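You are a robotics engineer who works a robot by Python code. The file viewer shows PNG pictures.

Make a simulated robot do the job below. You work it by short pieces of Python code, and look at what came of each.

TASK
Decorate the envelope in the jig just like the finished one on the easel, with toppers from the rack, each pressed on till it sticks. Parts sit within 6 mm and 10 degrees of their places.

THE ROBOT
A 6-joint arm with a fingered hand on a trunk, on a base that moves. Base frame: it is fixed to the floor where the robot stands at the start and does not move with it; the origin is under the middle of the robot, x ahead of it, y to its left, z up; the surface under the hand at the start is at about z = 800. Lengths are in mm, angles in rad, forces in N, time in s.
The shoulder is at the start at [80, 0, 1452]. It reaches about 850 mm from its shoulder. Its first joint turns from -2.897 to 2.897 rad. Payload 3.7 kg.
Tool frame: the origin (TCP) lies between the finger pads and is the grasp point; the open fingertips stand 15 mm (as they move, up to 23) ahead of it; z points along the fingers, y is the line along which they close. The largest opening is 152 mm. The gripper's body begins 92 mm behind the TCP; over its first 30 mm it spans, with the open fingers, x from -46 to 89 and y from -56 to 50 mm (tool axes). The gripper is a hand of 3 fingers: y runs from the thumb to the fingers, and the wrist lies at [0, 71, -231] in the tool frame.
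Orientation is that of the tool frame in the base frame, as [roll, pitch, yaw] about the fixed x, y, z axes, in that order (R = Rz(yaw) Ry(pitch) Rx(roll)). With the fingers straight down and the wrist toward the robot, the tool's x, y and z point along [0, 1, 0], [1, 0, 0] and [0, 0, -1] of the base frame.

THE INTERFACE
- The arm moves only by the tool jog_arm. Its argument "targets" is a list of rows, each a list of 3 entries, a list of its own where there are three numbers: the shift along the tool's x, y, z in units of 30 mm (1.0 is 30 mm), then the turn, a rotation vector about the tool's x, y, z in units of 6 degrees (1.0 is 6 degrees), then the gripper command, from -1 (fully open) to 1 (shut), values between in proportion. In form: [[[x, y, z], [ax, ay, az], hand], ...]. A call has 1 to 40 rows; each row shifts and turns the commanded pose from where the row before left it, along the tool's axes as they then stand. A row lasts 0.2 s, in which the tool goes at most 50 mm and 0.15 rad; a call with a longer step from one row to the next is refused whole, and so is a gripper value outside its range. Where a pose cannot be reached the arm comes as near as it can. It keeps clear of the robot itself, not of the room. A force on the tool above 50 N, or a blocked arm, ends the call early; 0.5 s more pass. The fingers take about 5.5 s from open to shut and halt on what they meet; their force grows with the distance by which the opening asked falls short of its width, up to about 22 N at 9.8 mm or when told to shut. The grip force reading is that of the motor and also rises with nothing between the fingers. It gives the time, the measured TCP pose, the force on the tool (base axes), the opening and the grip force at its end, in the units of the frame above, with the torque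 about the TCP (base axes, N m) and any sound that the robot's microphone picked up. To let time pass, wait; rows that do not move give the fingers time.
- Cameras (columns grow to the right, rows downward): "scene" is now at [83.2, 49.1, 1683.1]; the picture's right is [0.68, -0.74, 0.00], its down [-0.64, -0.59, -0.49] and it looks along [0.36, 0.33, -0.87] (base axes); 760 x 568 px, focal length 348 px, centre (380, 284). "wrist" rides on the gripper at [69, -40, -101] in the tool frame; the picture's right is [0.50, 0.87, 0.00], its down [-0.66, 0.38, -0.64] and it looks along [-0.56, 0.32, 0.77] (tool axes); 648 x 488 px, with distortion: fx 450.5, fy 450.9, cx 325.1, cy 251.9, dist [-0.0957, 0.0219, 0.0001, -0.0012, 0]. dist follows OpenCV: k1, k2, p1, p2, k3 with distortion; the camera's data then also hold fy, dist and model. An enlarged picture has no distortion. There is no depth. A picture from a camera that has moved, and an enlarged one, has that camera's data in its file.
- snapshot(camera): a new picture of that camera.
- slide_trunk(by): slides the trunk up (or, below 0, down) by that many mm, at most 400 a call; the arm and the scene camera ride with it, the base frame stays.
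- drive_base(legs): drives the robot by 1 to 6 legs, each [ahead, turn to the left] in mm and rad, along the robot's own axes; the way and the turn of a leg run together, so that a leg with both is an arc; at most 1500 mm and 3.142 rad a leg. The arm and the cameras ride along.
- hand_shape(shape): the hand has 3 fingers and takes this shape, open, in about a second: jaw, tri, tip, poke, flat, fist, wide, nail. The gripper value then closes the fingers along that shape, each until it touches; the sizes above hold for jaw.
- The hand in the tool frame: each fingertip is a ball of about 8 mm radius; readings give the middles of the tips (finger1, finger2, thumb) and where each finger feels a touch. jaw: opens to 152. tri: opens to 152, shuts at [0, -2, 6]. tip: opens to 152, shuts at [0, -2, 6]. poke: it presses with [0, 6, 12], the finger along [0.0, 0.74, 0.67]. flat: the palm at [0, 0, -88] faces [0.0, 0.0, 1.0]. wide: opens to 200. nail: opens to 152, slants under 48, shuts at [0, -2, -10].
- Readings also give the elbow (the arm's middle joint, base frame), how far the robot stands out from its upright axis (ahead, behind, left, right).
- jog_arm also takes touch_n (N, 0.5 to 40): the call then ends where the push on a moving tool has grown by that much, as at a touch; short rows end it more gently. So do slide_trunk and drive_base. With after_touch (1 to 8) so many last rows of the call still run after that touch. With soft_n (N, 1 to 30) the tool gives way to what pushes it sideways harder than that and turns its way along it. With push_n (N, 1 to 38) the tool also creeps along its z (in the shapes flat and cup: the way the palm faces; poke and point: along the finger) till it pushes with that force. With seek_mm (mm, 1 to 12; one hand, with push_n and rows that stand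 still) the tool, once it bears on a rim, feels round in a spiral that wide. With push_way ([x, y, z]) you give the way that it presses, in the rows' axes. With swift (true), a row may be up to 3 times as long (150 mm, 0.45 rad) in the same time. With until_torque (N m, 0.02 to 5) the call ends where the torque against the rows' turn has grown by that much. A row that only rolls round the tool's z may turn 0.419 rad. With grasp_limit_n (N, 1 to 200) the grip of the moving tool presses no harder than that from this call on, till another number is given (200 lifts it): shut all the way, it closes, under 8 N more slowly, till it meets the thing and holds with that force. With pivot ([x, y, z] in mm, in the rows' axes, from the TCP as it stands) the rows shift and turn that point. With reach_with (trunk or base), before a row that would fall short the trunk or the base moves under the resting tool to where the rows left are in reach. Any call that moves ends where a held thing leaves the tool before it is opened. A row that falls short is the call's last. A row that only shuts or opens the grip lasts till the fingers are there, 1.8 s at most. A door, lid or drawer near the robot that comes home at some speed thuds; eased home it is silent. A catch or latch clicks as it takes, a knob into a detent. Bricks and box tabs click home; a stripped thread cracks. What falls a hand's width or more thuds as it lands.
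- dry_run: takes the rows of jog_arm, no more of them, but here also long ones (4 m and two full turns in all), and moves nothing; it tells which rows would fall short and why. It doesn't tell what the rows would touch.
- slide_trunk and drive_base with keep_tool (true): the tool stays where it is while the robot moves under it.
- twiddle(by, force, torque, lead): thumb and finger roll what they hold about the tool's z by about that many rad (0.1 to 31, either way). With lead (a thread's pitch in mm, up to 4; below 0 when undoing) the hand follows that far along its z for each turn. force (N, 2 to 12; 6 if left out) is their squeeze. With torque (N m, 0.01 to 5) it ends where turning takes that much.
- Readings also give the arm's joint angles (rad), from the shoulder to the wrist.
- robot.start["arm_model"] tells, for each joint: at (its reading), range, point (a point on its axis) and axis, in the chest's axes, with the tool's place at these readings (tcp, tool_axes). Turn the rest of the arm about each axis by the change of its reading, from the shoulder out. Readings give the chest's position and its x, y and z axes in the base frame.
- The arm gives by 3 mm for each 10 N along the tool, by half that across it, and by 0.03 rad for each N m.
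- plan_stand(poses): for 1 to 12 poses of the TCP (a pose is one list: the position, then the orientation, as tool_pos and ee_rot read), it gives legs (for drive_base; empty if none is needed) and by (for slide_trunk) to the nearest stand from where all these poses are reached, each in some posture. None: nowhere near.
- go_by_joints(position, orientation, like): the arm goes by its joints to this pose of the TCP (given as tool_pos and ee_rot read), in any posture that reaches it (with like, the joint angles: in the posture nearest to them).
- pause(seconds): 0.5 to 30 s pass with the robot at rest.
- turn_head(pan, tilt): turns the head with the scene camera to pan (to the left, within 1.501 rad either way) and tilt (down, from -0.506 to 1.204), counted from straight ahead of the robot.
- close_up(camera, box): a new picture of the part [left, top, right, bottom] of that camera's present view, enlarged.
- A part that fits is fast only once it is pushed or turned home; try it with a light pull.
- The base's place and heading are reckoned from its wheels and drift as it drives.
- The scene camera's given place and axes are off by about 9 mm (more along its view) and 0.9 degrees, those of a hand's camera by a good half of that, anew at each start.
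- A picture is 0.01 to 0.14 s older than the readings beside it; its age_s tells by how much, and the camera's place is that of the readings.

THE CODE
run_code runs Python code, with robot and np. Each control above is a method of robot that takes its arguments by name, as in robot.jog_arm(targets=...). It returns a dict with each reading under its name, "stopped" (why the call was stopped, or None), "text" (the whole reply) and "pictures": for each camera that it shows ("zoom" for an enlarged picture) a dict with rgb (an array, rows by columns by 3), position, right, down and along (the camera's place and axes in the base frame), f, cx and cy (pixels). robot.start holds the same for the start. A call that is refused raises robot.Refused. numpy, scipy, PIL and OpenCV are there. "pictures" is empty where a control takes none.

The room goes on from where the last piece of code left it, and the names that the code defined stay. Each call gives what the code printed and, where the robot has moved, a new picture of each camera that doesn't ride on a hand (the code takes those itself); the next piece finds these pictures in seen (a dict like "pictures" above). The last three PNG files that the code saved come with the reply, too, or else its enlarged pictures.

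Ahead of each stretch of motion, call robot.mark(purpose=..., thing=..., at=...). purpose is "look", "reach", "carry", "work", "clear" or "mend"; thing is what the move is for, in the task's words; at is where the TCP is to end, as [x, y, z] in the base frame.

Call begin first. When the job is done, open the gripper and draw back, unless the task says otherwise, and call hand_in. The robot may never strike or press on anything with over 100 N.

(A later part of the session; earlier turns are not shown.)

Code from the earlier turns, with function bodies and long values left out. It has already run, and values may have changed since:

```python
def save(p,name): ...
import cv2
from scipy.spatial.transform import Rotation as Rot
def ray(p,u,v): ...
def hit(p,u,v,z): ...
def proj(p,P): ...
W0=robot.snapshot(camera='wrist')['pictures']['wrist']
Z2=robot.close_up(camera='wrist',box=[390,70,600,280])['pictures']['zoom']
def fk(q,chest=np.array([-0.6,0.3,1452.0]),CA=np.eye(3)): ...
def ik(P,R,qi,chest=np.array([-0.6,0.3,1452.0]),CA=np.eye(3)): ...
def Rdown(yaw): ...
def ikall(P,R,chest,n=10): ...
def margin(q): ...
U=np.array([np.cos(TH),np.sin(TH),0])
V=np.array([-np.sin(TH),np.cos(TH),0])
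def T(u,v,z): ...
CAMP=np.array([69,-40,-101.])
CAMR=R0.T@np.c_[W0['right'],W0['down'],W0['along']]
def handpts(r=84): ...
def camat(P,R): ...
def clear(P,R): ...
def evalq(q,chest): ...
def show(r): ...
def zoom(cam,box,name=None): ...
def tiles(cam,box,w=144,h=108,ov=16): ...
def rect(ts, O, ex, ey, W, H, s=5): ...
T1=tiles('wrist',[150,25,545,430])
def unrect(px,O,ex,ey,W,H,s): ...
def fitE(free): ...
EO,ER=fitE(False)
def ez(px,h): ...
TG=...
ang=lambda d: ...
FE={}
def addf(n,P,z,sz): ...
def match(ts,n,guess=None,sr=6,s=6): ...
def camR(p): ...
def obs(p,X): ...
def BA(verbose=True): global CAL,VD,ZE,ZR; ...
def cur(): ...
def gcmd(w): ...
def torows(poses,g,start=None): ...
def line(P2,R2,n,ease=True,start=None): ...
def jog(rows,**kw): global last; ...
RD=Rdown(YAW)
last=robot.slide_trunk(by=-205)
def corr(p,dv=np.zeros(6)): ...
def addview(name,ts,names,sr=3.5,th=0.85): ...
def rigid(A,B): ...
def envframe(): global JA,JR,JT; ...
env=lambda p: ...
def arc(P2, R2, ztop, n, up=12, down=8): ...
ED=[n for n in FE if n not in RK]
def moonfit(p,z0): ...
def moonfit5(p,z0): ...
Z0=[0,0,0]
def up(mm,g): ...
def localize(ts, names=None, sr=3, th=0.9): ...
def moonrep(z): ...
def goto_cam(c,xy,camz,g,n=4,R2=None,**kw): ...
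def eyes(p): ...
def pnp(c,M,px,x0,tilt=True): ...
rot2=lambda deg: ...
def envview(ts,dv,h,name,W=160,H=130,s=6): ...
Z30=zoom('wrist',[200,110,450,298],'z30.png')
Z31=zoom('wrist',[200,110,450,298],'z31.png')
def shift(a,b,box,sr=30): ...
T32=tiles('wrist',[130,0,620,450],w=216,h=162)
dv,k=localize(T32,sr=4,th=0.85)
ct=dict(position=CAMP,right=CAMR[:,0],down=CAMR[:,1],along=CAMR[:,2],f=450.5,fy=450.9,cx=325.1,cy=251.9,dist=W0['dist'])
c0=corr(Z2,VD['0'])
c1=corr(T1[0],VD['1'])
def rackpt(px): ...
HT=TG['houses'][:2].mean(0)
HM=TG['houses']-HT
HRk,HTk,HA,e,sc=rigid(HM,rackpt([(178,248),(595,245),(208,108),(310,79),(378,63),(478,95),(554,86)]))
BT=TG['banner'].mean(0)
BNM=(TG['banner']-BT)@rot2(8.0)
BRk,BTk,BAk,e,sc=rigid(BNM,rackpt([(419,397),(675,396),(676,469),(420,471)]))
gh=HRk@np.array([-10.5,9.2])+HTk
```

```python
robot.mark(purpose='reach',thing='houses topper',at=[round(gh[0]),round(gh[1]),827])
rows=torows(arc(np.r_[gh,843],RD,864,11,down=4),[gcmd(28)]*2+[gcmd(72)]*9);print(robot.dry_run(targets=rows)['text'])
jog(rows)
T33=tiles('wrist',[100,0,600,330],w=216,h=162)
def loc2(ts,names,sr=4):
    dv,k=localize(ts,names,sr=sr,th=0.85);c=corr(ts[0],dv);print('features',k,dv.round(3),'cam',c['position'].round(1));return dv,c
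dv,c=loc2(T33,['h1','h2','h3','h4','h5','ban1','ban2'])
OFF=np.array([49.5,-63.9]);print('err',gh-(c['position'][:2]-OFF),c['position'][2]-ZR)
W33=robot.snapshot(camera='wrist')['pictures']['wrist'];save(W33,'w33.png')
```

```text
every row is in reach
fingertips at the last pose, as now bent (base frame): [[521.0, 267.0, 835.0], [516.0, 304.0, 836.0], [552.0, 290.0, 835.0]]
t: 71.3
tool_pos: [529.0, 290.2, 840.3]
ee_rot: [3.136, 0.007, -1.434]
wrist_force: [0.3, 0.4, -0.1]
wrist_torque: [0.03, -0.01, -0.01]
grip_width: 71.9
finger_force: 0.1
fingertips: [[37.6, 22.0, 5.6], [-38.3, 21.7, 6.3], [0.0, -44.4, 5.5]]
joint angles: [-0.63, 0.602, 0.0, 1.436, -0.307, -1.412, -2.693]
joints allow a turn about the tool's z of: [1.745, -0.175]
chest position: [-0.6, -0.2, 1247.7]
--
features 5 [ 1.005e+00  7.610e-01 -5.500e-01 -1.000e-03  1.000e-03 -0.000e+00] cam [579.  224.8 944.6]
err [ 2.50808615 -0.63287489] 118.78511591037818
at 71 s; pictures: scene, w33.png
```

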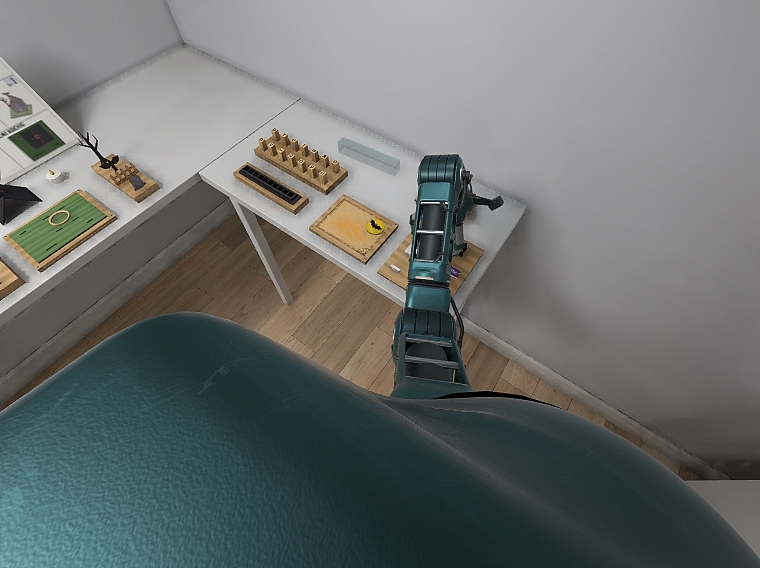

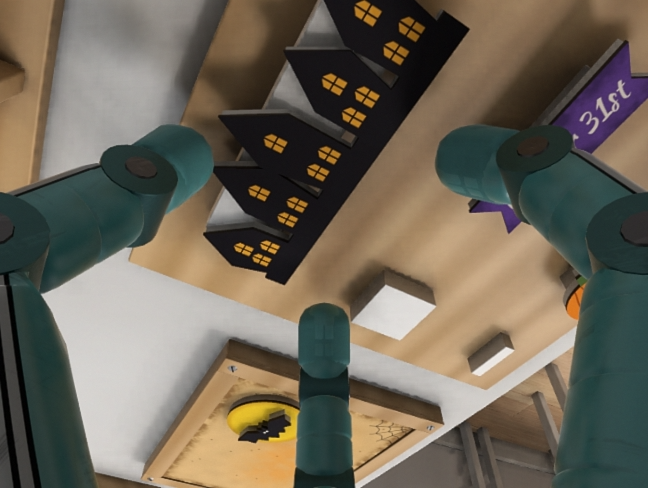

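```python
goto_cam(c,gh,ZR+106,gcmd(72),n=3,R2=RD)
T34=tiles('wrist',[100,0,600,330],w=216,h=162)
dv,c=loc2(T34,['h1','h2','h3','h4','h5','ban1','ban2']);print('err',gh-(c['position'][:2]-OFF),c['position'][2]-ZR)
W34=robot.snapshot(camera='wrist')['pictures']['wrist'];save(W34,'w34.png')
```

```text
shift [  2.5  -0.6 -12.8]
t: 72.4
tool_pos: [531.4, 286.8, 828.1]
ee_rot: [3.138, 0.001, -1.428]
wrist_force: [-0.7, -0.4, 0.1]
wrist_torque: [0.0, -0.02, 0.0]
grip_width: 71.9
finger_force: 0.0
fingertips: [[37.6, 22.0, 5.6], [-38.3, 21.7, 6.3], [0.0, -44.4, 5.5]]
joint angles: [-0.628, 0.592, 0.0, 1.405, -0.311, -1.367, -2.693]
joints allow a turn about the tool's z of: [1.745, -0.175]
chest position: [-0.6, -0.1, 1247.7]
--
features 5 [-0.154 -0.215 -0.835 -0.     0.    -0.001] cam [581.5 224.5 933.3]
err [ 0.04059315 -0.350868  ] 107.4845594781766
at 72 s; pictures: scene, w34.png
```

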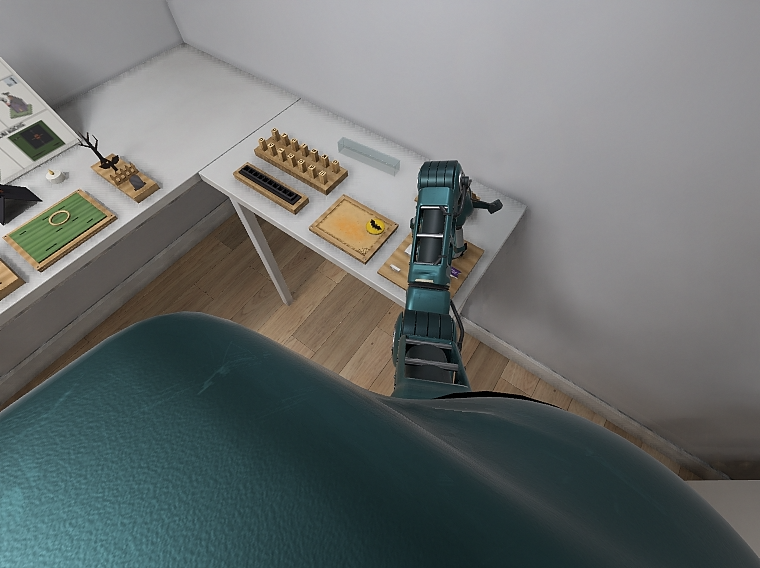

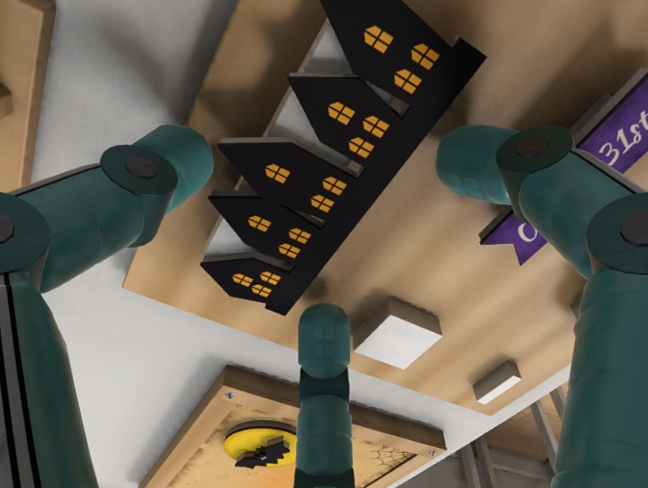

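```python
jog([up(-1.3,gcmd(68)),up(0,1)],grasp_limit_n=5)
Z35=zoom('wrist',[100,0,560,345],'z35.png')
```

```text
t: 76.9
tool_pos: [531.7, 288.0, 830.6]
ee_rot: [-3.136, -0.003, -1.429]
wrist_force: [2.6, 2.2, 3.1]
wrist_torque: [0.05, -0.09, 0.02]
grip_width: 28.9
finger_force: 4.9
fingertips: [[23.8, 13.7, 9.5], [-25.0, 14.7, 4.5], [-0.1, -31.8, 10.1]]
touch: [[23.1, 9.2, 9.7], [-25.4, 7.0, 7.7], [2.3, -28.8, 9.6]]
joint angles: [-0.628, 0.592, 0.0, 1.41, -0.314, -1.368, -2.693]
joints allow a turn about the tool's z of: [1.745, -0.175]
chest position: [-0.9, 0.0, 1247.7]
--
at 77 s; pictures: scene, z35.png
```

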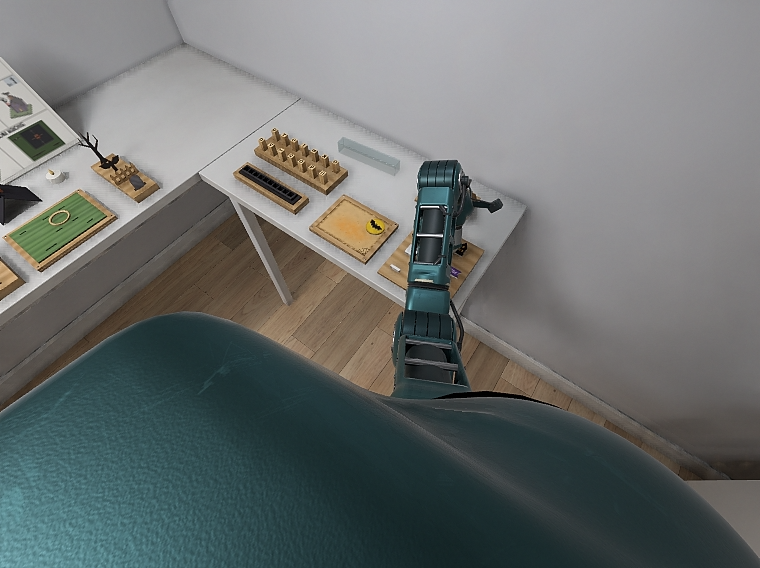

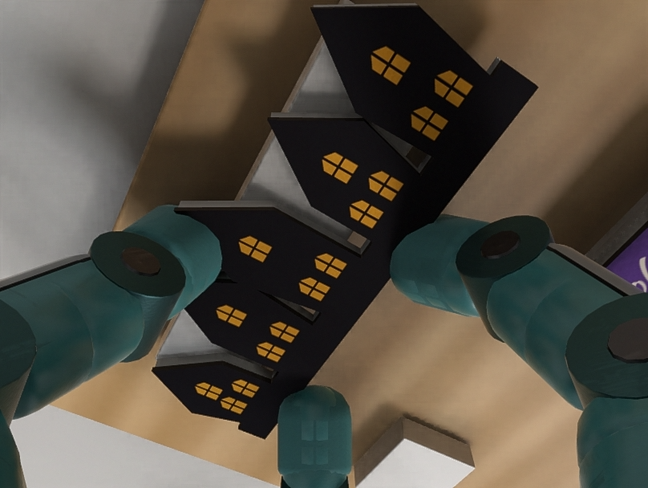

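```python
c=corr(Z35)
X,A,e=pnp(c,HM[[0,1,2,4,5,6]],[(266,439),(539,87),(151,370),(174,210),(269,118),(311,8)],np.r_[HTk,ZR],True)
print(X,A,e,'rel',HRk.T@(X[:2]-HTk),X[2]-ZR,c['position'])
Z36=zoom('wrist',[150,110,330,245],'z36.png')
Z37=zoom('wrist',[250,130,490,330],'z37.png')
Z38=zoom('scene',[400,215,500,290],'z38.png')
```

```text
[525.16730625 276.05614601 824.49428161] [-8.19105838e+01  6.17963126e-01 -2.17317220e-03] 2.1811540091779875 rel [0.36978451 0.69258635] -1.2877832094133055 [582.32443348 224.4370693  934.77116609]
at 77 s; pictures: z36.png, z37.png, z38.png
```

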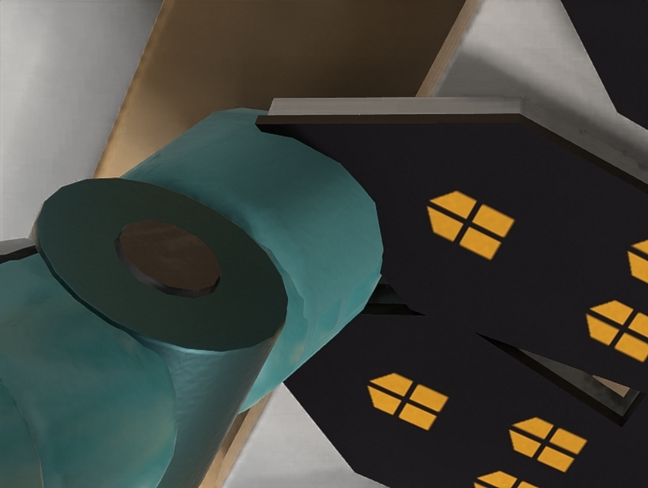

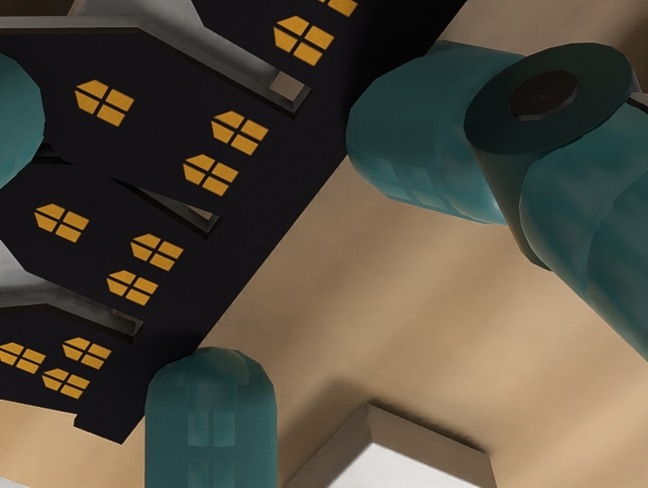

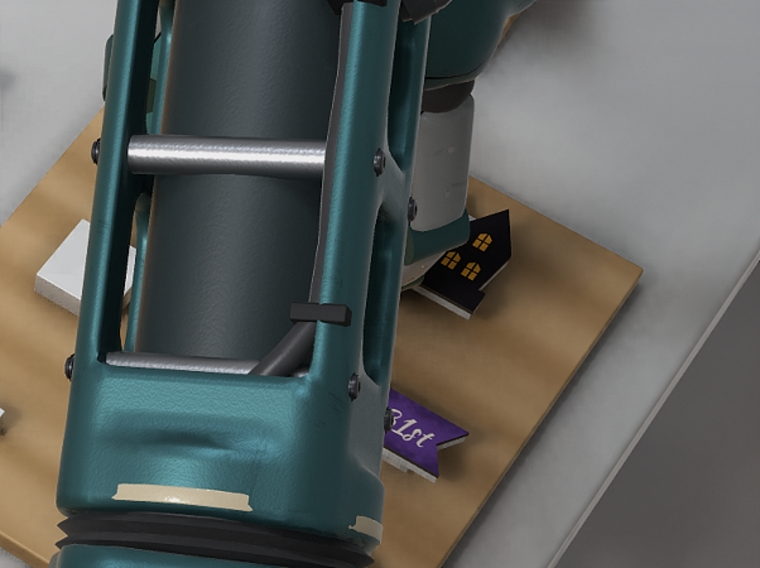

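```python
inh=X[:2]-(c['position'][:2]-OFF);da=JA-A[0];print(inh,da)
th=env(HT)-inh
rows=torows(arc(np.r_[th,838],RD,866,14,up=15),1.0);print(th,robot.dry_run(targets=rows)['text'])
robot.mark(purpose='carry',thing='houses topper',at=[round(th[0]),round(th[1]),830])
jog(rows)
T39=tiles('wrist',[60,0,600,450],w=216,h=162)
Z39=zoom('wrist',[100,0,560,345],'z39.png')
```

```text
[ -7.65712722 -12.28092328] 0.13312113309841322
[382.47954595 487.48064676] every row is in reach
fingertips at the last pose, as now bent (base frame): [[373.0, 461.0, 825.0], [366.0, 509.0, 830.0], [415.0, 491.0, 825.0]]
t: 80.2
tool_pos: [381.5, 486.2, 834.5]
ee_rot: [3.136, 0.001, -1.429]
wrist_force: [0.4, 0.5, -0.1]
wrist_torque: [0.01, 0.0, 0.0]
grip_width: 28.9
finger_force: 5.0
fingertips: [[23.1, 12.7, 9.2], [-25.0, 14.7, 4.5], [-0.1, -31.8, 10.1]]
touch: [[22.7, 7.9, 8.7], [-25.1, 8.6, 11.4], [1.4, -29.6, 10.8]]
joint angles: [-1.114, 0.796, 0.0, 1.035, -0.564, -1.419, -2.199]
joints allow a turn about the tool's z of: [0.698, -0.698]
chest position: [-0.7, 0.0, 1247.7]
--
at 80 s; pictures: scene, z39.png
```

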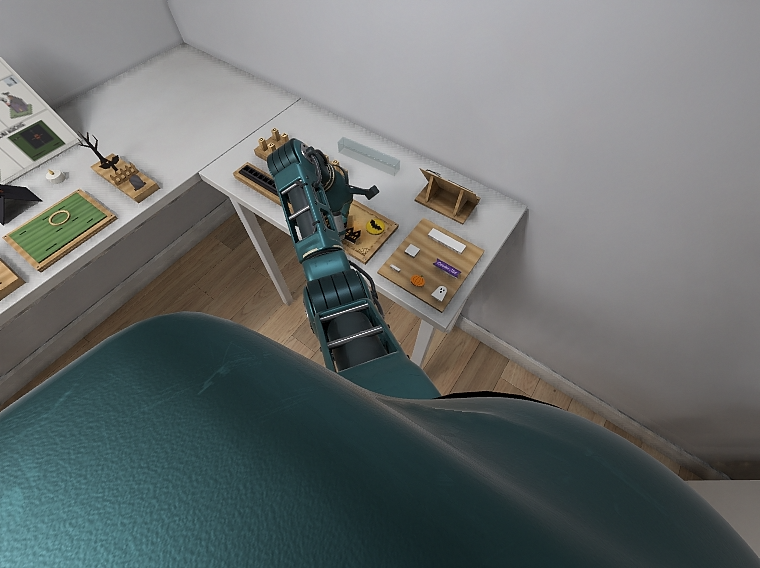

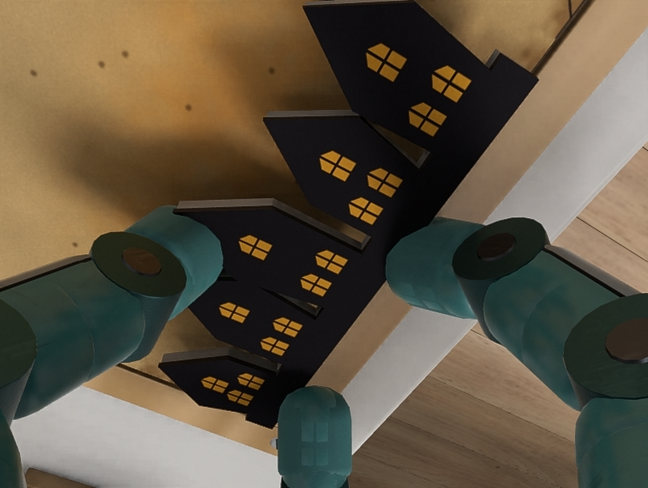

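```python
dv,_=loc2(T39,ED);c=corr(Z39,dv)
X,A,e=pnp(c,HM[[0,1,2,4,5,6]],[(272,428),(538,79),(159,364),(173,210),(263,117),(303,5)],np.r_[env(HT),832],True)
print(X,A-[JA,0,0],e,JR.T@(X[:2]-JT),HT,X[2]-ZE,c['position'][2]-ZE)
d=env(HT)-X[:2];print(d)
save(Z39,'z39.png')
```

```text
features 3 [ 1.122e+00  1.670e-01 -7.180e-01  0.000e+00  1.000e-03  0.000e+00] cam [432.2 422.4 939.3]
[374.29662525 473.13812166 828.61895724] [ 1.57094884 -2.02484543 -0.52675501] 2.701924309721562 [-11.96796449 -51.56669169] [-13.93317507 -50.75145666] 13.348142750683905 124.04770491189754
[0.52579347 2.06160181]
at 80 s; pictures: z39.png
```

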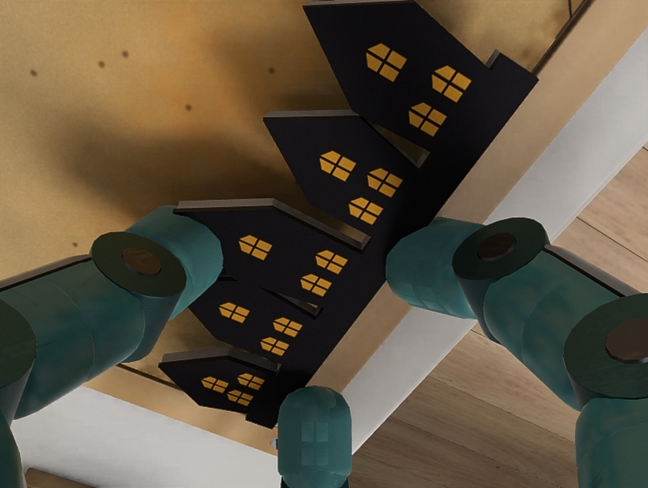

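```python
P,R=cur();R2=Rot.from_euler('z',-1.4,degrees=True).as_matrix()@R;d=np.array([0.85,1.7])
poses=[(P+np.r_[d,-z],R2) for z in [0.7,1.5,2.5,3.5,4.5,5.5,6.5,7.5,8.5,9.5]]
jog(torows(poses,1.0),touch_n=2.0)
Z40=zoom('wrist',[100,0,560,345],'z40.png')
```

```text
t: 82.2
tool_pos: [383.3, 488.2, 831.0]
ee_rot: [3.138, 0.002, -1.456]
wrist_force: [-0.6, -0.3, 0.9]
wrist_torque: [-0.02, -0.02, -0.04]
grip_width: 29.0
finger_force: 5.2
fingertips: [[23.1, 12.7, 9.2], [-25.0, 14.7, 4.5], [-0.1, -31.8, 10.1]]
touch: [[23.2, 7.5, 8.9], [-25.0, 9.2, 13.1], [0.8, -29.3, 9.7]]
joint angles: [-1.115, 0.808, 0.0, 0.993, -0.576, -1.41, -2.162]
joints allow a turn about the tool's z of: [0.524, -0.698]
chest position: [-0.8, -0.2, 1247.7]
stopped in row 8: the force on the tool changed by as much as was asked; the commanded pose now lies on the row's line, as far along as the tool got
--
at 82 s; pictures: scene, z40.png
```

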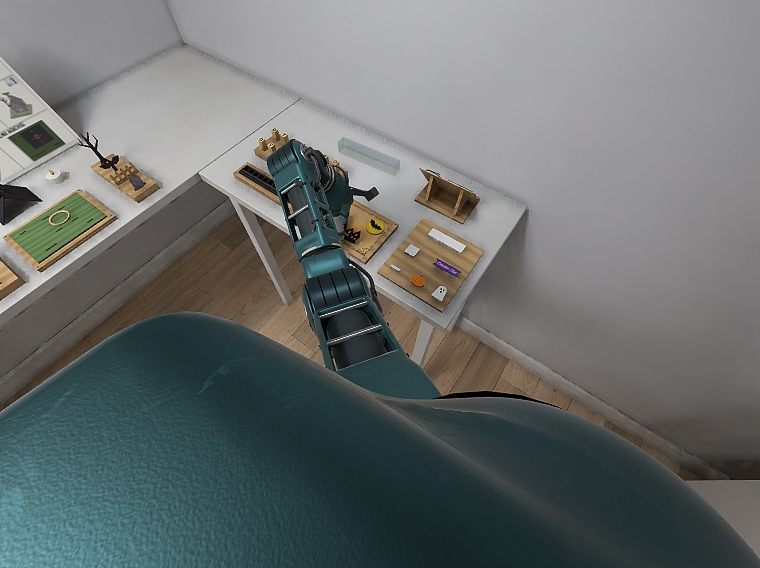

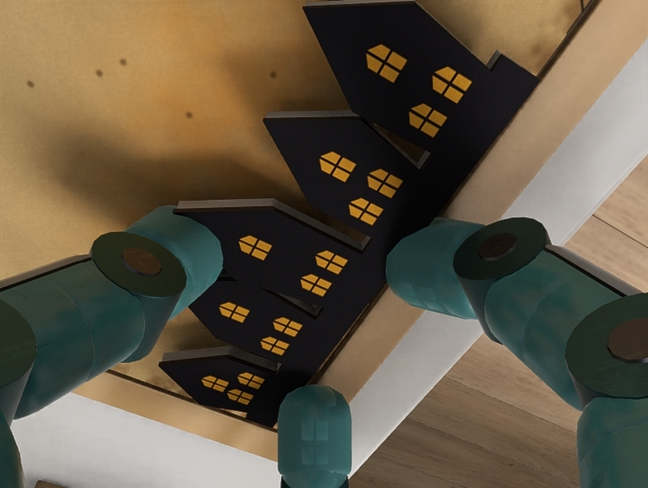

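```python
jog([up(0,gcmd(60))])
T41=tiles('wrist',[60,0,600,450],w=216,h=162)
dv,c=loc2(T41,ED)
HF={n:HRk.T@(FE[n]['B'][:2]-HTk) for n in ['h1','h2','h3','h4','h5']}
def houses_pose(ts,dv,h=4.5,sr=5):
    cs=[corr(t,dv) for t in ts];a=[];b=[]
    for n,m in HF.items():
        X,s=match(cs,n,guess=np.r_[env(HT+m),ZE+h],sr=sr)
        if X is not None and s>0.8: a.append(m);b.append(JR.T@(X[:2]-JT))
    R,t,an,e,sc=rigid(a,b);print('houses',len(a),'origin',t.round(2),'off',(t-HT).round(2),'angle',round(an,2),'res',round(e,2),'scale',round(sc,4));return t,an
ht,ha=houses_pose(T41,dv);print(c['position'][2]-ZE)
im=envview(T41,dv,4.5,'env.png',190,150,5)
```

```text
t: 84.2
tool_pos: [383.3, 488.3, 830.7]
ee_rot: [3.138, 0.002, -1.456]
wrist_force: [-0.5, -0.1, -1.3]
mean force: [-0.02, 0.06, 0.28]
wrist_torque: [0.0, -0.01, 0.01]
grip_width: 60.0
finger_force: 0.0
fingertips: [[33.5, 18.8, 5.5], [-34.4, 18.5, 6.0], [0.4, -38.7, 5.9]]
joint angles: [-1.115, 0.808, 0.0, 0.995, -0.576, -1.408, -2.161]
joints allow a turn about the tool's z of: [0.524, -0.698]
chest position: [-0.7, -0.1, 1247.7]
--
features 2 [ 0.879  0.69  -0.768 -0.     0.    -0.   ] cam [431.6 422.3 934.8]
houses 5 origin [-11.99 -48.74] off [1.95 2.01] angle 1.69 res 0.08 scale 1.0015
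119.52124408683449
at 84 s; pictures: scene, env.png
```

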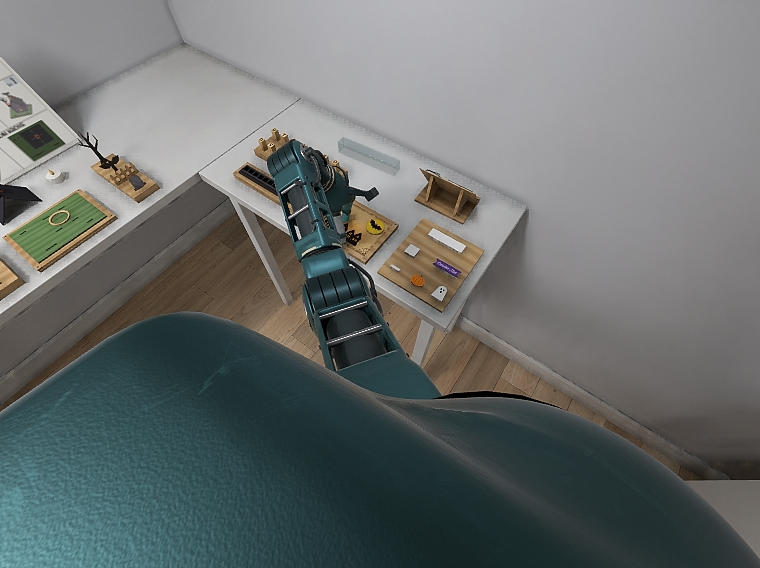

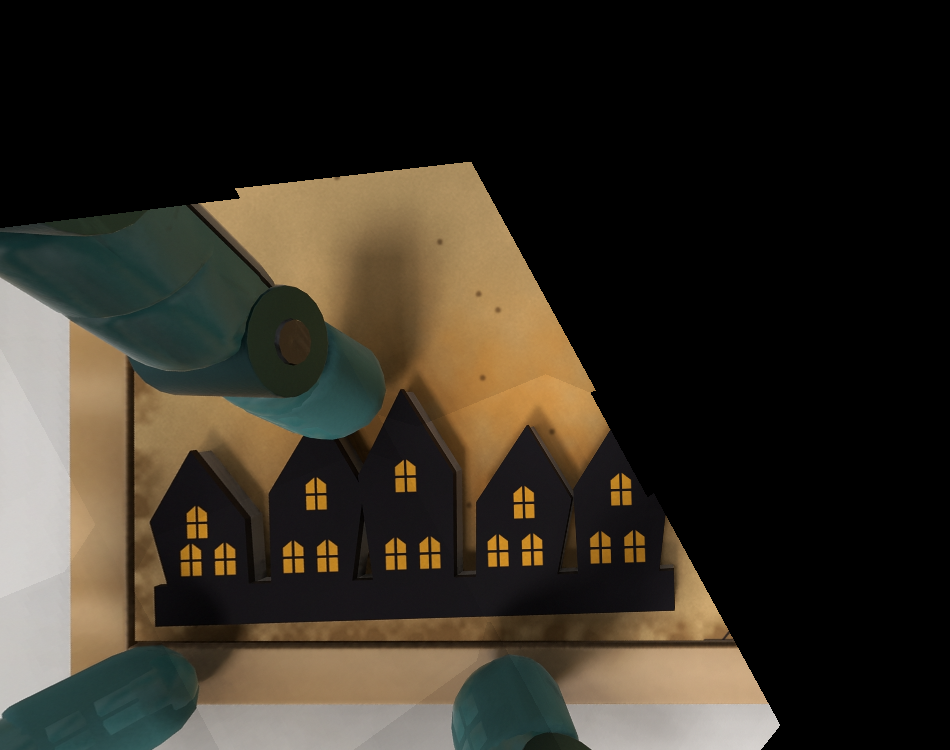

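```python
def tcp_from(c):
    return c['position'][:2]-rot2(np.degrees(last['ee_rot'][2])+81.9)@OFF
P,R=cur();want=env(ht+rot2(ha)@np.array([0,19.0]))-[0.7,0.9];d=want-tcp_from(c);print(d)
robot.mark(purpose='work',thing='press the houses topper on',at=[round(want[0]),round(want[1]),832])
poses=[(P+np.r_[d*a,z],R2_) for a,z,R2_ in [(0,5,R),(0.4,9,R),(0.85,9,RD),(1,7,RD)]]
jog(torows(poses,[gcmd(60),gcmd(60),gcmd(30),gcmd(20)])+[up(0,1)],grasp_limit_n=15)
T42=tiles('wrist',[60,0,600,450],w=216,h=162)
dv,c=loc2(T42,ED);print(JR.T@(tcp_from(c)-JT)-ht,c['position'][2]-ZE)
Z42=zoom('wrist',[100,0,560,345],'z42.png')
```

```text
[ 11.27123486 -11.55525102]
t: 86.7
tool_pos: [395.3, 476.3, 837.8]
ee_rot: [-3.14, -0.007, -1.429]
wrist_force: [0.3, 0.5, 0.6]
wrist_torque: [-0.03, -0.01, -0.01]
grip_width: 0.0
finger_force: 3.2
fingertips: [[6.6, 4.2, 6.6], [-6.7, 3.7, 6.2], [-0.3, -7.0, 5.7]]
joint angles: [-1.089, 0.789, 0.0, 1.058, -0.56, -1.419, -2.232]
joints allow a turn about the tool's z of: [0.698, -0.698]
chest position: [-0.7, -0.1, 1247.7]
--
features 4 [ 1.51e+00 -4.80e-02 -1.11e+00 -1.00e-03 -0.00e+00  1.00e-03] cam [444.3 413.8 942.8]
[-1.57294782 18.10005864] 127.52209622604948
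at 87 s; pictures: scene, z42.png
```

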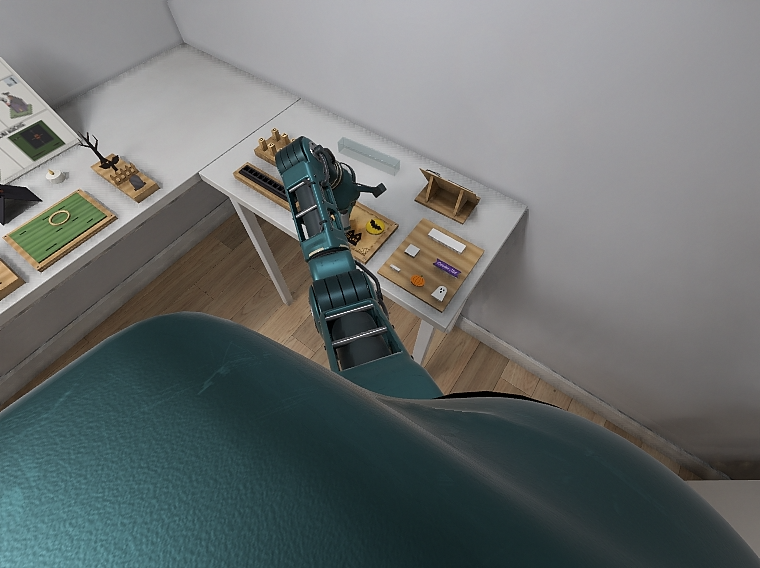

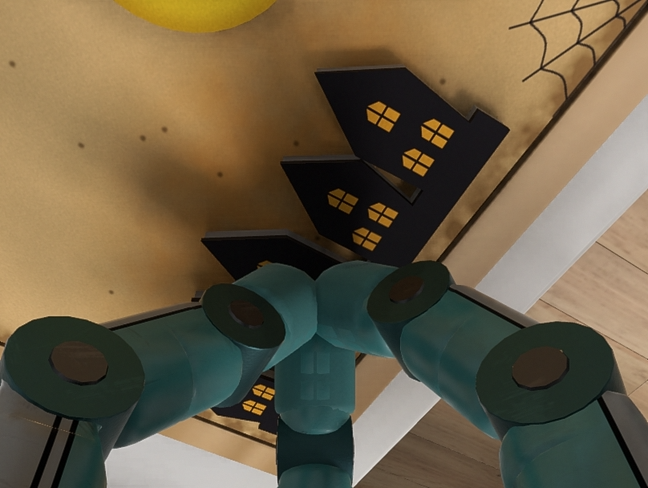

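```python
P0,R0_=cur();t0=tcp_from(c)
jog([up(0,1)]*23,push_n=30)
want=env(ht+rot2(ha)@np.array([-10.5,9.5]));d=want-t0
robot.mark(purpose='work',thing='check the houses topper with a light pull',at=[round(want[0]),round(want[1]),830])
dl=R0_.T@np.r_[d,0]/30
jog([up(7,1),up(9,1),up(7,1),[(dl*0.5+[0,0,-2/30]).tolist(),Z0,gcmd(25)],[(dl*0.5).tolist(),Z0,gcmd(40)],up(0,gcmd(58))])
T43=tiles('wrist',[60,0,600,450],w=216,h=162)
dv,c=loc2(T43,ED);ht,ha=houses_pose(T43,dv);print(JR.T@(tcp_from(c)-JT)-ht,c['position'][2]-ZE)
Z43=zoom('wrist',[100,0,560,345],'z43.png')
```

```text
t: 91.5
tool_pos: [395.0, 477.8, 831.3]
ee_rot: [-3.128, 0.004, -1.429]
wrist_force: [-3.5, -5.6, 29.6]
mean force: [-3.31, -4.86, 26.21]
wrist_torque: [-0.11, 0.04, -0.01]
grip_width: 0.0
finger_force: 15.1
fingertips: [[6.4, 3.2, 6.2], [-6.4, 3.6, 6.3], [0.5, -6.5, 6.1]]
joint angles: [-1.089, 0.792, 0.0, 1.011, -0.569, -1.375, -2.206]
joints allow a turn about the tool's z of: [0.524, -0.698]
chest position: [-4.0, -3.6, 1245.7]
--
t: 93.6
tool_pos: [384.7, 485.0, 838.3]
ee_rot: [-3.141, -0.003, -1.427]
wrist_force: [-0.2, -0.7, -0.7]
wrist_torque: [-0.01, 0.04, 0.02]
grip_width: 59.0
finger_force: 0.0
fingertips: [[32.0, 18.1, 6.0], [-32.3, 17.8, 6.2], [-0.8, -36.9, 5.9]]
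joint angles: [-1.114, 0.796, 0.0, 1.044, -0.567, -1.426, -2.21]
joints allow a turn about the tool's z of: [0.698, -0.698]
chest position: [0.1, 0.9, 1246.7]
--
features 1 [ 0.381 -0.052  0.048  0.     0.     0.   ] cam [433.5 421.2 942.7]
houses 5 origin [-11.99 -48.74] off [1.95 2.01] angle 1.65 res 0.05 scale 1.0007
[-10.32364961   8.36472113] 127.42455356857329
at 94 s; pictures: scene, z43.png
```

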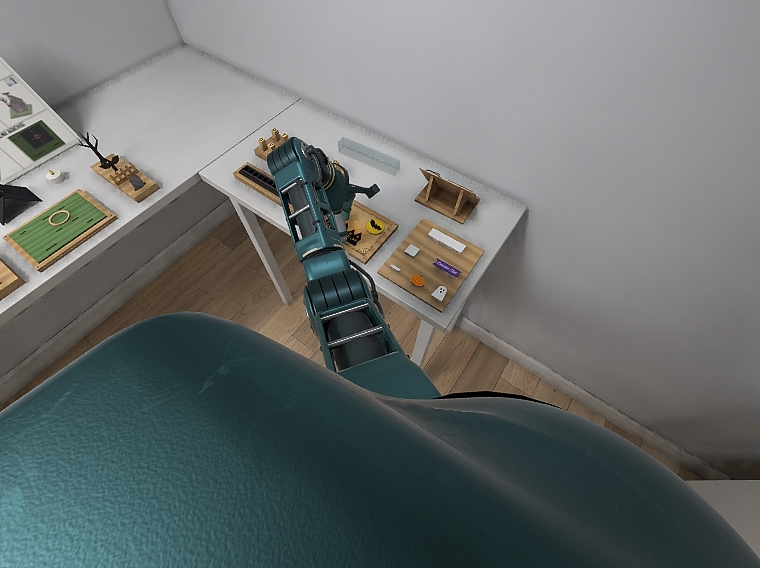

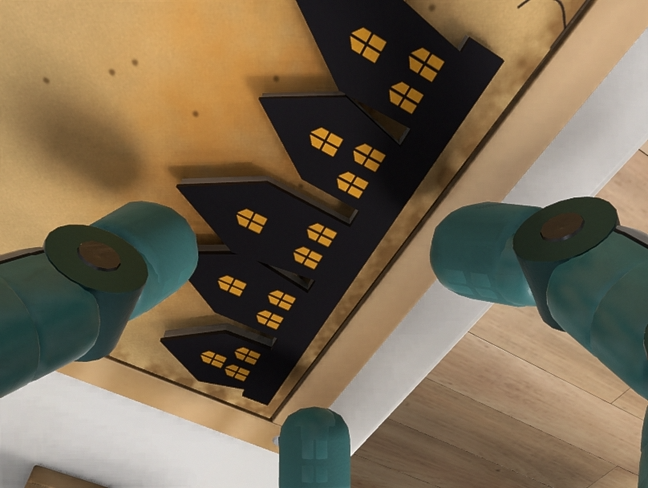

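```python
P,R=cur();d=np.r_[env(ht+rot2(ha)@np.array([-10.5,9.5]))-tcp_from(c),ZE+118.6-c['position'][2]];print(d)
g=gcmd(30)
jog(torows(line(P+d,R,2),gcmd(54))+[up(0,g)],grasp_limit_n=3)
Z44=zoom('wrist',[100,0,560,345],'z44.png')
f=max(0,last['wrist_force'][2]);s=(2.6+0.7*f)/2
jog([up(s,g),up(s,g),up(0,g),up(0,g)])
Z45=zoom('wrist',[100,0,560,345],'z45.png')
```

```text
[ 0.75718407  0.5592547  -8.82455357]
t: 95.2
tool_pos: [385.4, 485.8, 829.5]
ee_rot: [-3.141, -0.001, -1.426]
wrist_force: [-1.3, 0.8, 1.2]
wrist_torque: [-0.01, -0.04, 0.04]
grip_width: 35.9
finger_force: 3.3
fingertips: [[20.9, 11.7, 5.5], [-23.9, 13.1, 6.6], [0.6, -28.3, 6.6]]
touch: [[21.5, 7.0, 15.6], [-24.1, 8.0, 15.5], [1.7, -30.2, 15.6]]
joint angles: [-1.114, 0.798, 0.0, 1.011, -0.569, -1.396, -2.19]
joints allow a turn about the tool's z of: [0.698, -0.698]
chest position: [-0.4, 0.7, 1246.7]
--
t: 96.1
tool_pos: [384.8, 485.6, 833.4]
ee_rot: [3.141, -0.001, -1.43]
wrist_force: [-0.5, -0.3, 0.4]
mean force: [0.03, 0.12, 0.01]
wrist_torque: [-0.01, 0.0, -0.01]
grip_width: 34.9
finger_force: 3.3
fingertips: [[20.1, 11.1, 6.0], [-21.1, 11.9, 6.2], [0.2, -27.8, 6.5]]
touch: [[20.5, 6.0, 14.6], [-21.9, 7.1, 15.2], [-0.6, -30.6, 16.0]]
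joint angles: [-1.112, 0.796, 0.0, 1.021, -0.569, -1.405, -2.196]
joints allow a turn about the tool's z of: [0.698, -0.698]
chest position: [0.1, 0.9, 1246.7]
--
at 96 s; pictures: scene, z44.png, z45.png
```

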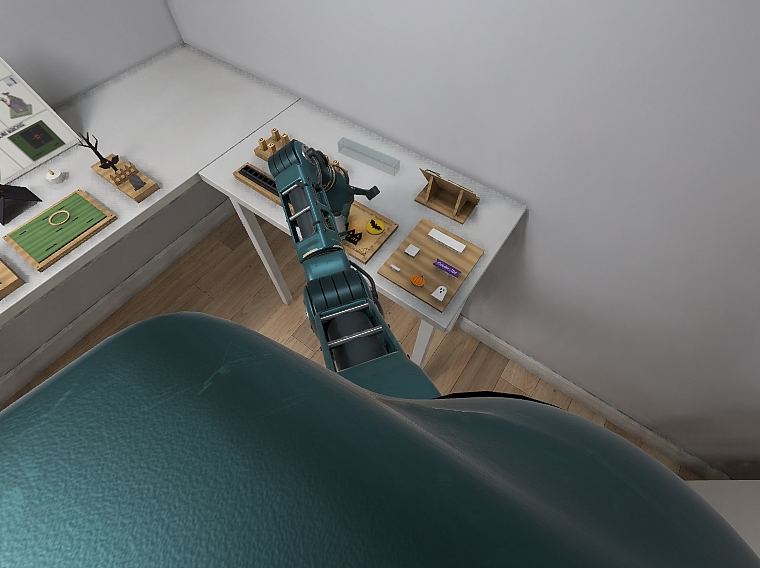

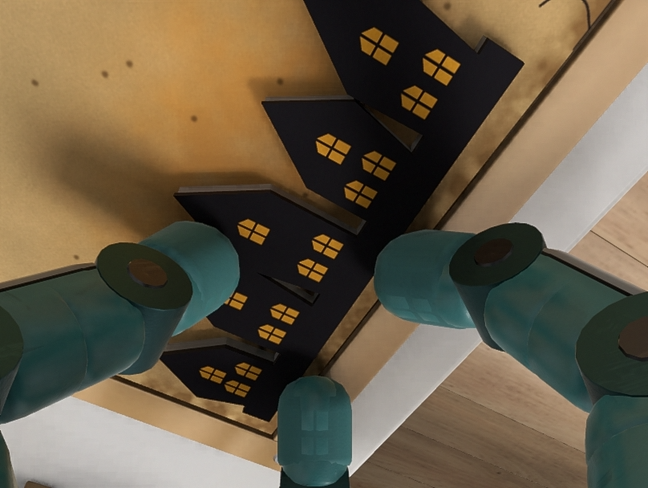

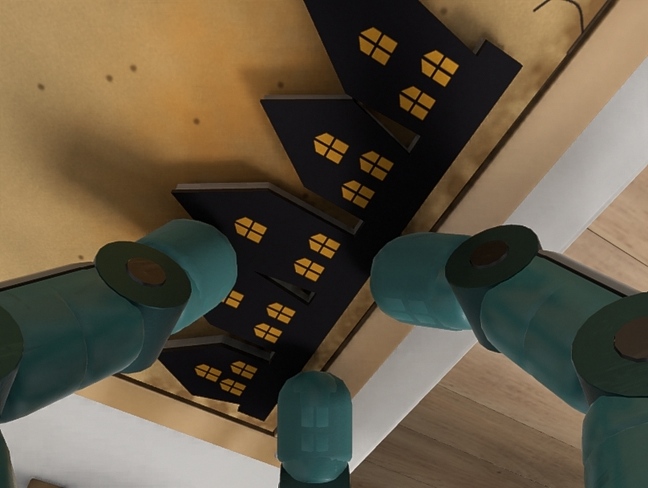

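```python
def houses_full(ts,th=0.7):
    dv,k=localize(ts,ED,sr=2.5,th=th);cs=[corr(t,dv) for t in ts];M=[];px=[]
    for n,m in HF.items():
        X,s=match(cs,n,guess=np.r_[env(ht+m),ZE+4.5],sr=6)
        if X is not None and s>0.8: M.append(m);px.append(proj(cs[0],X)[0])
    X,A,e=pnp(cs[0],M,px,np.r_[env(ht),ZE+4.5],False)
    print('specks',k,'pts',len(M),'cam',cs[0]['position'].round(1),'houses',(JR.T@(X[:2]-JT)).round(2),'h',round(X[2]-ZE,2),'angle',round(A[0]-JA,2),round(e,2));return X,A,cs[0]
for z in (Z43,Z44,Z45): houses_full([z])
for nm,b in dict(d4=(25,73,45,93),d8=(184,109,204,129),d9=(269,72,289,91),web=(535,0,595,32),w4=(310,130,400,212),w5=(355,25,465,122),w3=(235,215,275,248),w1=(195,360,265,400)).items(): print(nm,shift(Z44,Z45,b,12))
```

```text
specks 2 pts 5 cam [433.5 421.2 942.7] houses [-11.92 -48.7 ] h 4.7 angle 1.68 0.12
specks 2 pts 5 cam [433.3 423.4 934.5] houses [-11.96 -48.68] h 4.62 angle 1.63 0.24
specks 2 pts 5 cam [434.4 422.2 937.1] houses [-11.23 -47.44] h 7.15 angle 0.83 0.37
d4 (6, 4, 1.0)
d8 (2, 3, 0.98)
d9 (1, 4, 0.92)
web (-7, 5, 0.98)
w4 (-2, 0, 0.97)
w5 (-1, 1, 0.98)
w3 (-3, -2, 1.0)
w1 (-5, -2, 0.98)
at 96 s; pictures: none, as the robot has not moved
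```

```python
P,R=cur();d=JR@np.array([-2.56,-3.0]);R2=Rot.from_euler('z',-0.8,degrees=True).as_matrix()@R
robot.mark(purpose='mend',thing='houses topper: lift clear and set it down again',at=[round(P[0]+d[0]),round(P[1]+d[1]),830])
poses=[(P+np.r_[d*a,z],R if a<0.5 else R2) for a,z in [(0,5),(0.2,13),(0.5,20),(0.8,22),(1,17),(1,9),(1,3),(1,-1),(1,-3)]]
jog(torows(poses,gcmd(30)))
T46=tiles('wrist',[60,0,600,450],w=216,h=162)
ht=HT.copy();X,A,c=houses_full(T46)
Z46=zoom('wrist',[100,0,560,345],'z46.png')
```

```text
t: 98.1
tool_pos: [382.8, 486.8, 830.5]
ee_rot: [3.141, -0.002, -1.442]
wrist_force: [-1.8, -1.1, 0.9]
wrist_torque: [-0.02, -0.04, -0.02]
grip_width: 34.4
finger_force: 2.6
fingertips: [[20.1, 11.1, 6.0], [-19.7, 12.4, 4.6], [0.2, -27.8, 6.5]]
touch: [[22.1, 6.7, 14.3], [-20.9, 6.1, 14.2], [-0.5, -29.7, 16.7]]
joint angles: [-1.119, 0.805, 0.0, 0.997, -0.578, -1.405, -2.173]
joints allow a turn about the tool's z of: [0.524, -0.698]
chest position: [-0.1, 0.8, 1246.8]
--
specks 2 pts 5 cam [431.1 423.9 935.1] houses [-13.59 -49.79] h 4.65 angle 0.13 0.53
at 98 s; pictures: scene, z46.png
```

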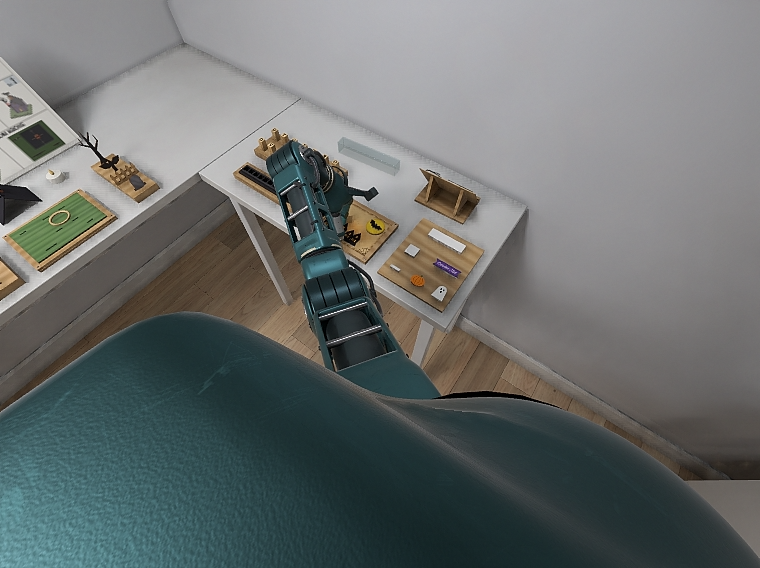

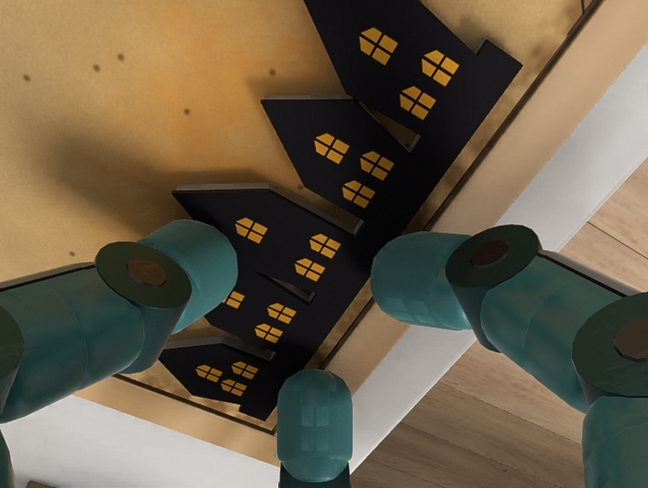

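```python
ht=JR.T@(X[:2]-JT);ha=A[0]-JA
P,R=cur();spot=lambda x,y:env(ht+rot2(ha)@np.array([x,y]))-[0.5,0.9]
want=spot(32,18);d=want-tcp_from(c)
robot.mark(purpose='work',thing='press the houses topper on',at=[round(want[0]),round(want[1]),832])
poses=[(P+np.r_[d*a,z],R) for a,z in [(0,5),(0.25,8),(0.6,8),(0.9,7),(1,6)]]
jog([up(0,gcmd(46))]+torows(poses,[gcmd(w) for w in (46,46,30,20,14)])+[up(0,1)],grasp_limit_n=15)
T47=tiles('wrist',[60,0,600,450],w=216,h=162)
dv,c=loc2(T47,ED);print(JR.T@(tcp_from(c)-JT)-ht,c['position'][2]-ZE)
Z47=zoom('wrist',[100,50,560,395],'z47.png')
```

```text
t: 101.3
tool_pos: [399.1, 444.0, 836.3]
ee_rot: [-3.14, -0.002, -1.442]
wrist_force: [0.3, 1.2, 0.2]
wrist_torque: [-0.01, 0.01, 0.0]
grip_width: 0.1
finger_force: 3.0
fingertips: [[7.0, 3.9, 7.7], [-7.1, 4.5, 7.3], [0.2, -7.0, 6.9]]
joint angles: [-1.052, 0.689, 0.0, 1.248, -0.543, -1.484, -2.299]
joints allow a turn about the tool's z of: [1.047, -0.698]
chest position: [0.1, 0.9, 1246.7]
--
features 3 [ 0.731 -0.456 -0.578  0.     0.001 -0.003] cam [447.3 379.9 940.6]
[33.51189242 18.16196244] 125.34625244862934
at 101 s; pictures: scene, z47.png
```

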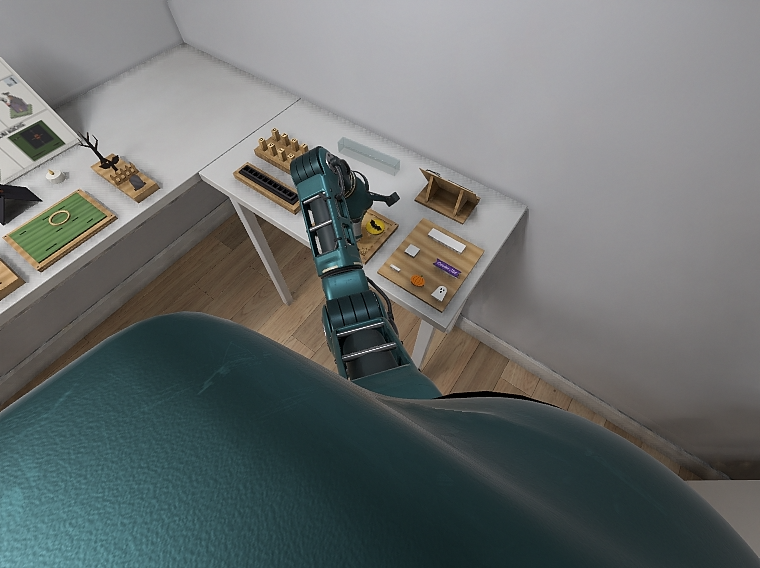

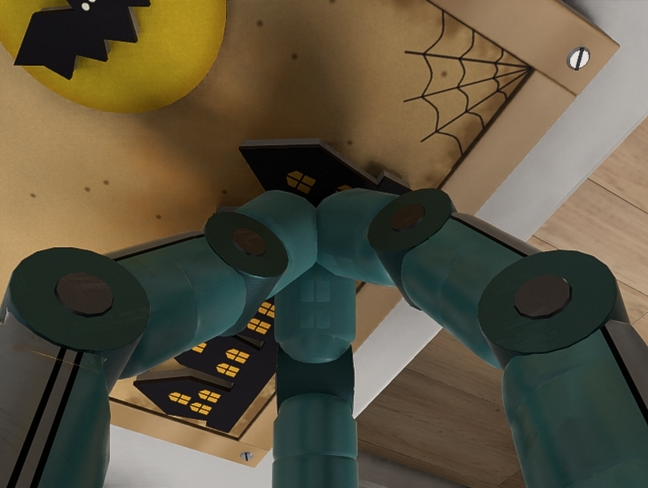

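```python
Ru=cur()[1]
def hop(dx,dy=0,gs=(1,1,1)):
    dl=Ru.T@np.r_[JR@np.array([dx,dy]),0]/30
    return [up(8,1),up(10,1),up(7,1),[(dl*0.25+[0,0,-2/30]).tolist(),Z0,gs[0]],[(dl*0.5).tolist(),Z0,gs[1]],[(dl*0.25+[0,0,1.5/30]).tolist(),Z0,gs[2]]]
jog([up(0,1)]*21,push_n=33)
jog(hop(-32.5))
assert last['stopped'] is None and last['tool_pos'][2]>832
jog([up(0,1)]*21,push_n=33)
jog(hop(-32.5,-1))
assert last['stopped'] is None and last['tool_pos'][2]>832
jog([up(0,1)]*21,push_n=33)
robot.mark(purpose='work',thing='check the houses topper with a light pull',at=[383,487,830])
jog(hop(21,-7.7,(gcmd(25),gcmd(40),gcmd(50)))+[up(0,gcmd(56))])
T48=tiles('wrist',[60,0,600,450],w=216,h=162)
X,A,c=houses_full(T48);print(JR.T@(tcp_from(c)-X[:2]),c['position'][2]-ZE)
Z48=zoom('wrist',[100,0,560,345],'z48.png')
```

```text
t: 105.6
tool_pos: [399.5, 444.7, 831.2]
ee_rot: [-3.124, 0.009, -1.442]
wrist_force: [-1.5, -4.6, 32.1]
mean force: [-2.01, -3.86, 28.84]
wrist_torque: [-0.07, 0.03, -0.02]
grip_width: 0.1
finger_force: 14.8
fingertips: [[5.8, 3.7, 6.5], [-5.9, 2.5, 5.9], [0.2, -5.8, 5.6]]
touch: [[1.7, 2.2, 9.7], -, -]
joint angles: [-1.052, 0.688, 0.0, 1.218, -0.55, -1.445, -2.276]
joints allow a turn about the tool's z of: [1.047, -0.698]
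chest position: [-3.4, -4.6, 1248.0]
--
t: 107.3
tool_pos: [394.5, 475.9, 838.6]
ee_rot: [-3.139, -0.002, -1.444]
wrist_force: [0.3, 0.0, 0.1]
wrist_torque: [0.01, 0.03, 0.01]
grip_width: 0.1
finger_force: 3.5
fingertips: [[5.8, 3.7, 6.4], [-6.8, 3.7, 6.7], [0.4, -7.6, 7.5]]
joint angles: [-1.091, 0.785, 0.0, 1.065, -0.564, -1.429, -2.222]
joints allow a turn about the tool's z of: [0.698, -0.698]
chest position: [0.1, 0.2, 1246.2]
--
t: 111.7
tool_pos: [395.6, 477.1, 830.7]
ee_rot: [-3.124, 0.009, -1.444]
wrist_force: [-2.6, -5.4, 33.2]
mean force: [-2.24, -4.17, 28.32]
wrist_torque: [-0.13, 0.01, -0.08]
grip_width: 0.1
finger_force: 14.8
fingertips: [[5.6, 3.1, 5.7], [-5.7, 2.5, 6.0], [-0.5, -6.5, 6.0]]
joint angles: [-1.091, 0.787, 0.0, 1.018, -0.576, -1.382, -2.19]
joints allow a turn about the tool's z of: [0.524, -0.698]
chest position: [-3.1, -5.9, 1245.9]
--
t: 113.4
tool_pos: [386.8, 508.8, 836.0]
ee_rot: [-3.14, -0.003, -1.442]
wrist_force: [-0.9, 0.7, 0.1]
wrist_torque: [-0.02, 0.04, 0.02]
grip_width: 0.1
finger_force: 2.5
fingertips: [[5.4, 4.1, 7.3], [-6.6, 3.8, 5.8], [-0.1, -7.1, 6.7]]
joint angles: [-1.129, 0.897, 0.0, 0.826, -0.593, -1.342, -2.117]
joints allow a turn about the tool's z of: [0.349, -0.698]
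chest position: [0.8, -0.8, 1247.3]
--
t: 117.7
tool_pos: [388.5, 508.2, 833.0]
ee_rot: [-3.125, 0.008, -1.442]
wrist_force: [-2.0, -5.2, 32.7]
mean force: [-1.82, -4.23, 28.53]
wrist_torque: [-0.13, -0.05, -0.05]
grip_width: 0.1
finger_force: 14.8
fingertips: [[5.9, 3.1, 6.1], [-5.7, 3.5, 6.1], [-0.6, -5.8, 5.8]]
joint angles: [-1.127, 0.916, 0.0, 0.754, -0.606, -1.288, -2.08]
joints allow a turn about the tool's z of: [0.175, -0.698]
chest position: [-4.1, -4.4, 1247.1]
--
t: 119.9
tool_pos: [380.8, 486.1, 835.7]
ee_rot: [-3.139, -0.002, -1.444]
wrist_force: [0.7, -0.4, -0.5]
wrist_torque: [0.0, 0.0, 0.01]
grip_width: 55.0
finger_force: 0.1
fingertips: [[31.0, 18.1, 6.0], [-30.7, 17.7, 6.6], [-0.2, -36.6, 5.4]]
joint angles: [-1.117, 0.796, 0.0, 1.031, -0.576, -1.424, -2.185]
joints allow a turn about the tool's z of: [0.698, -0.698]
chest position: [-0.3, 1.0, 1246.4]
--
specks 2 pts 5 cam [431.1 420.9 939.8] houses [-14.   -49.19] h 4.67 angle -0.12 0.23
[-9.0862748   7.53819425] 124.5706398097683
at 120 s; pictures: scene, z48.png
```

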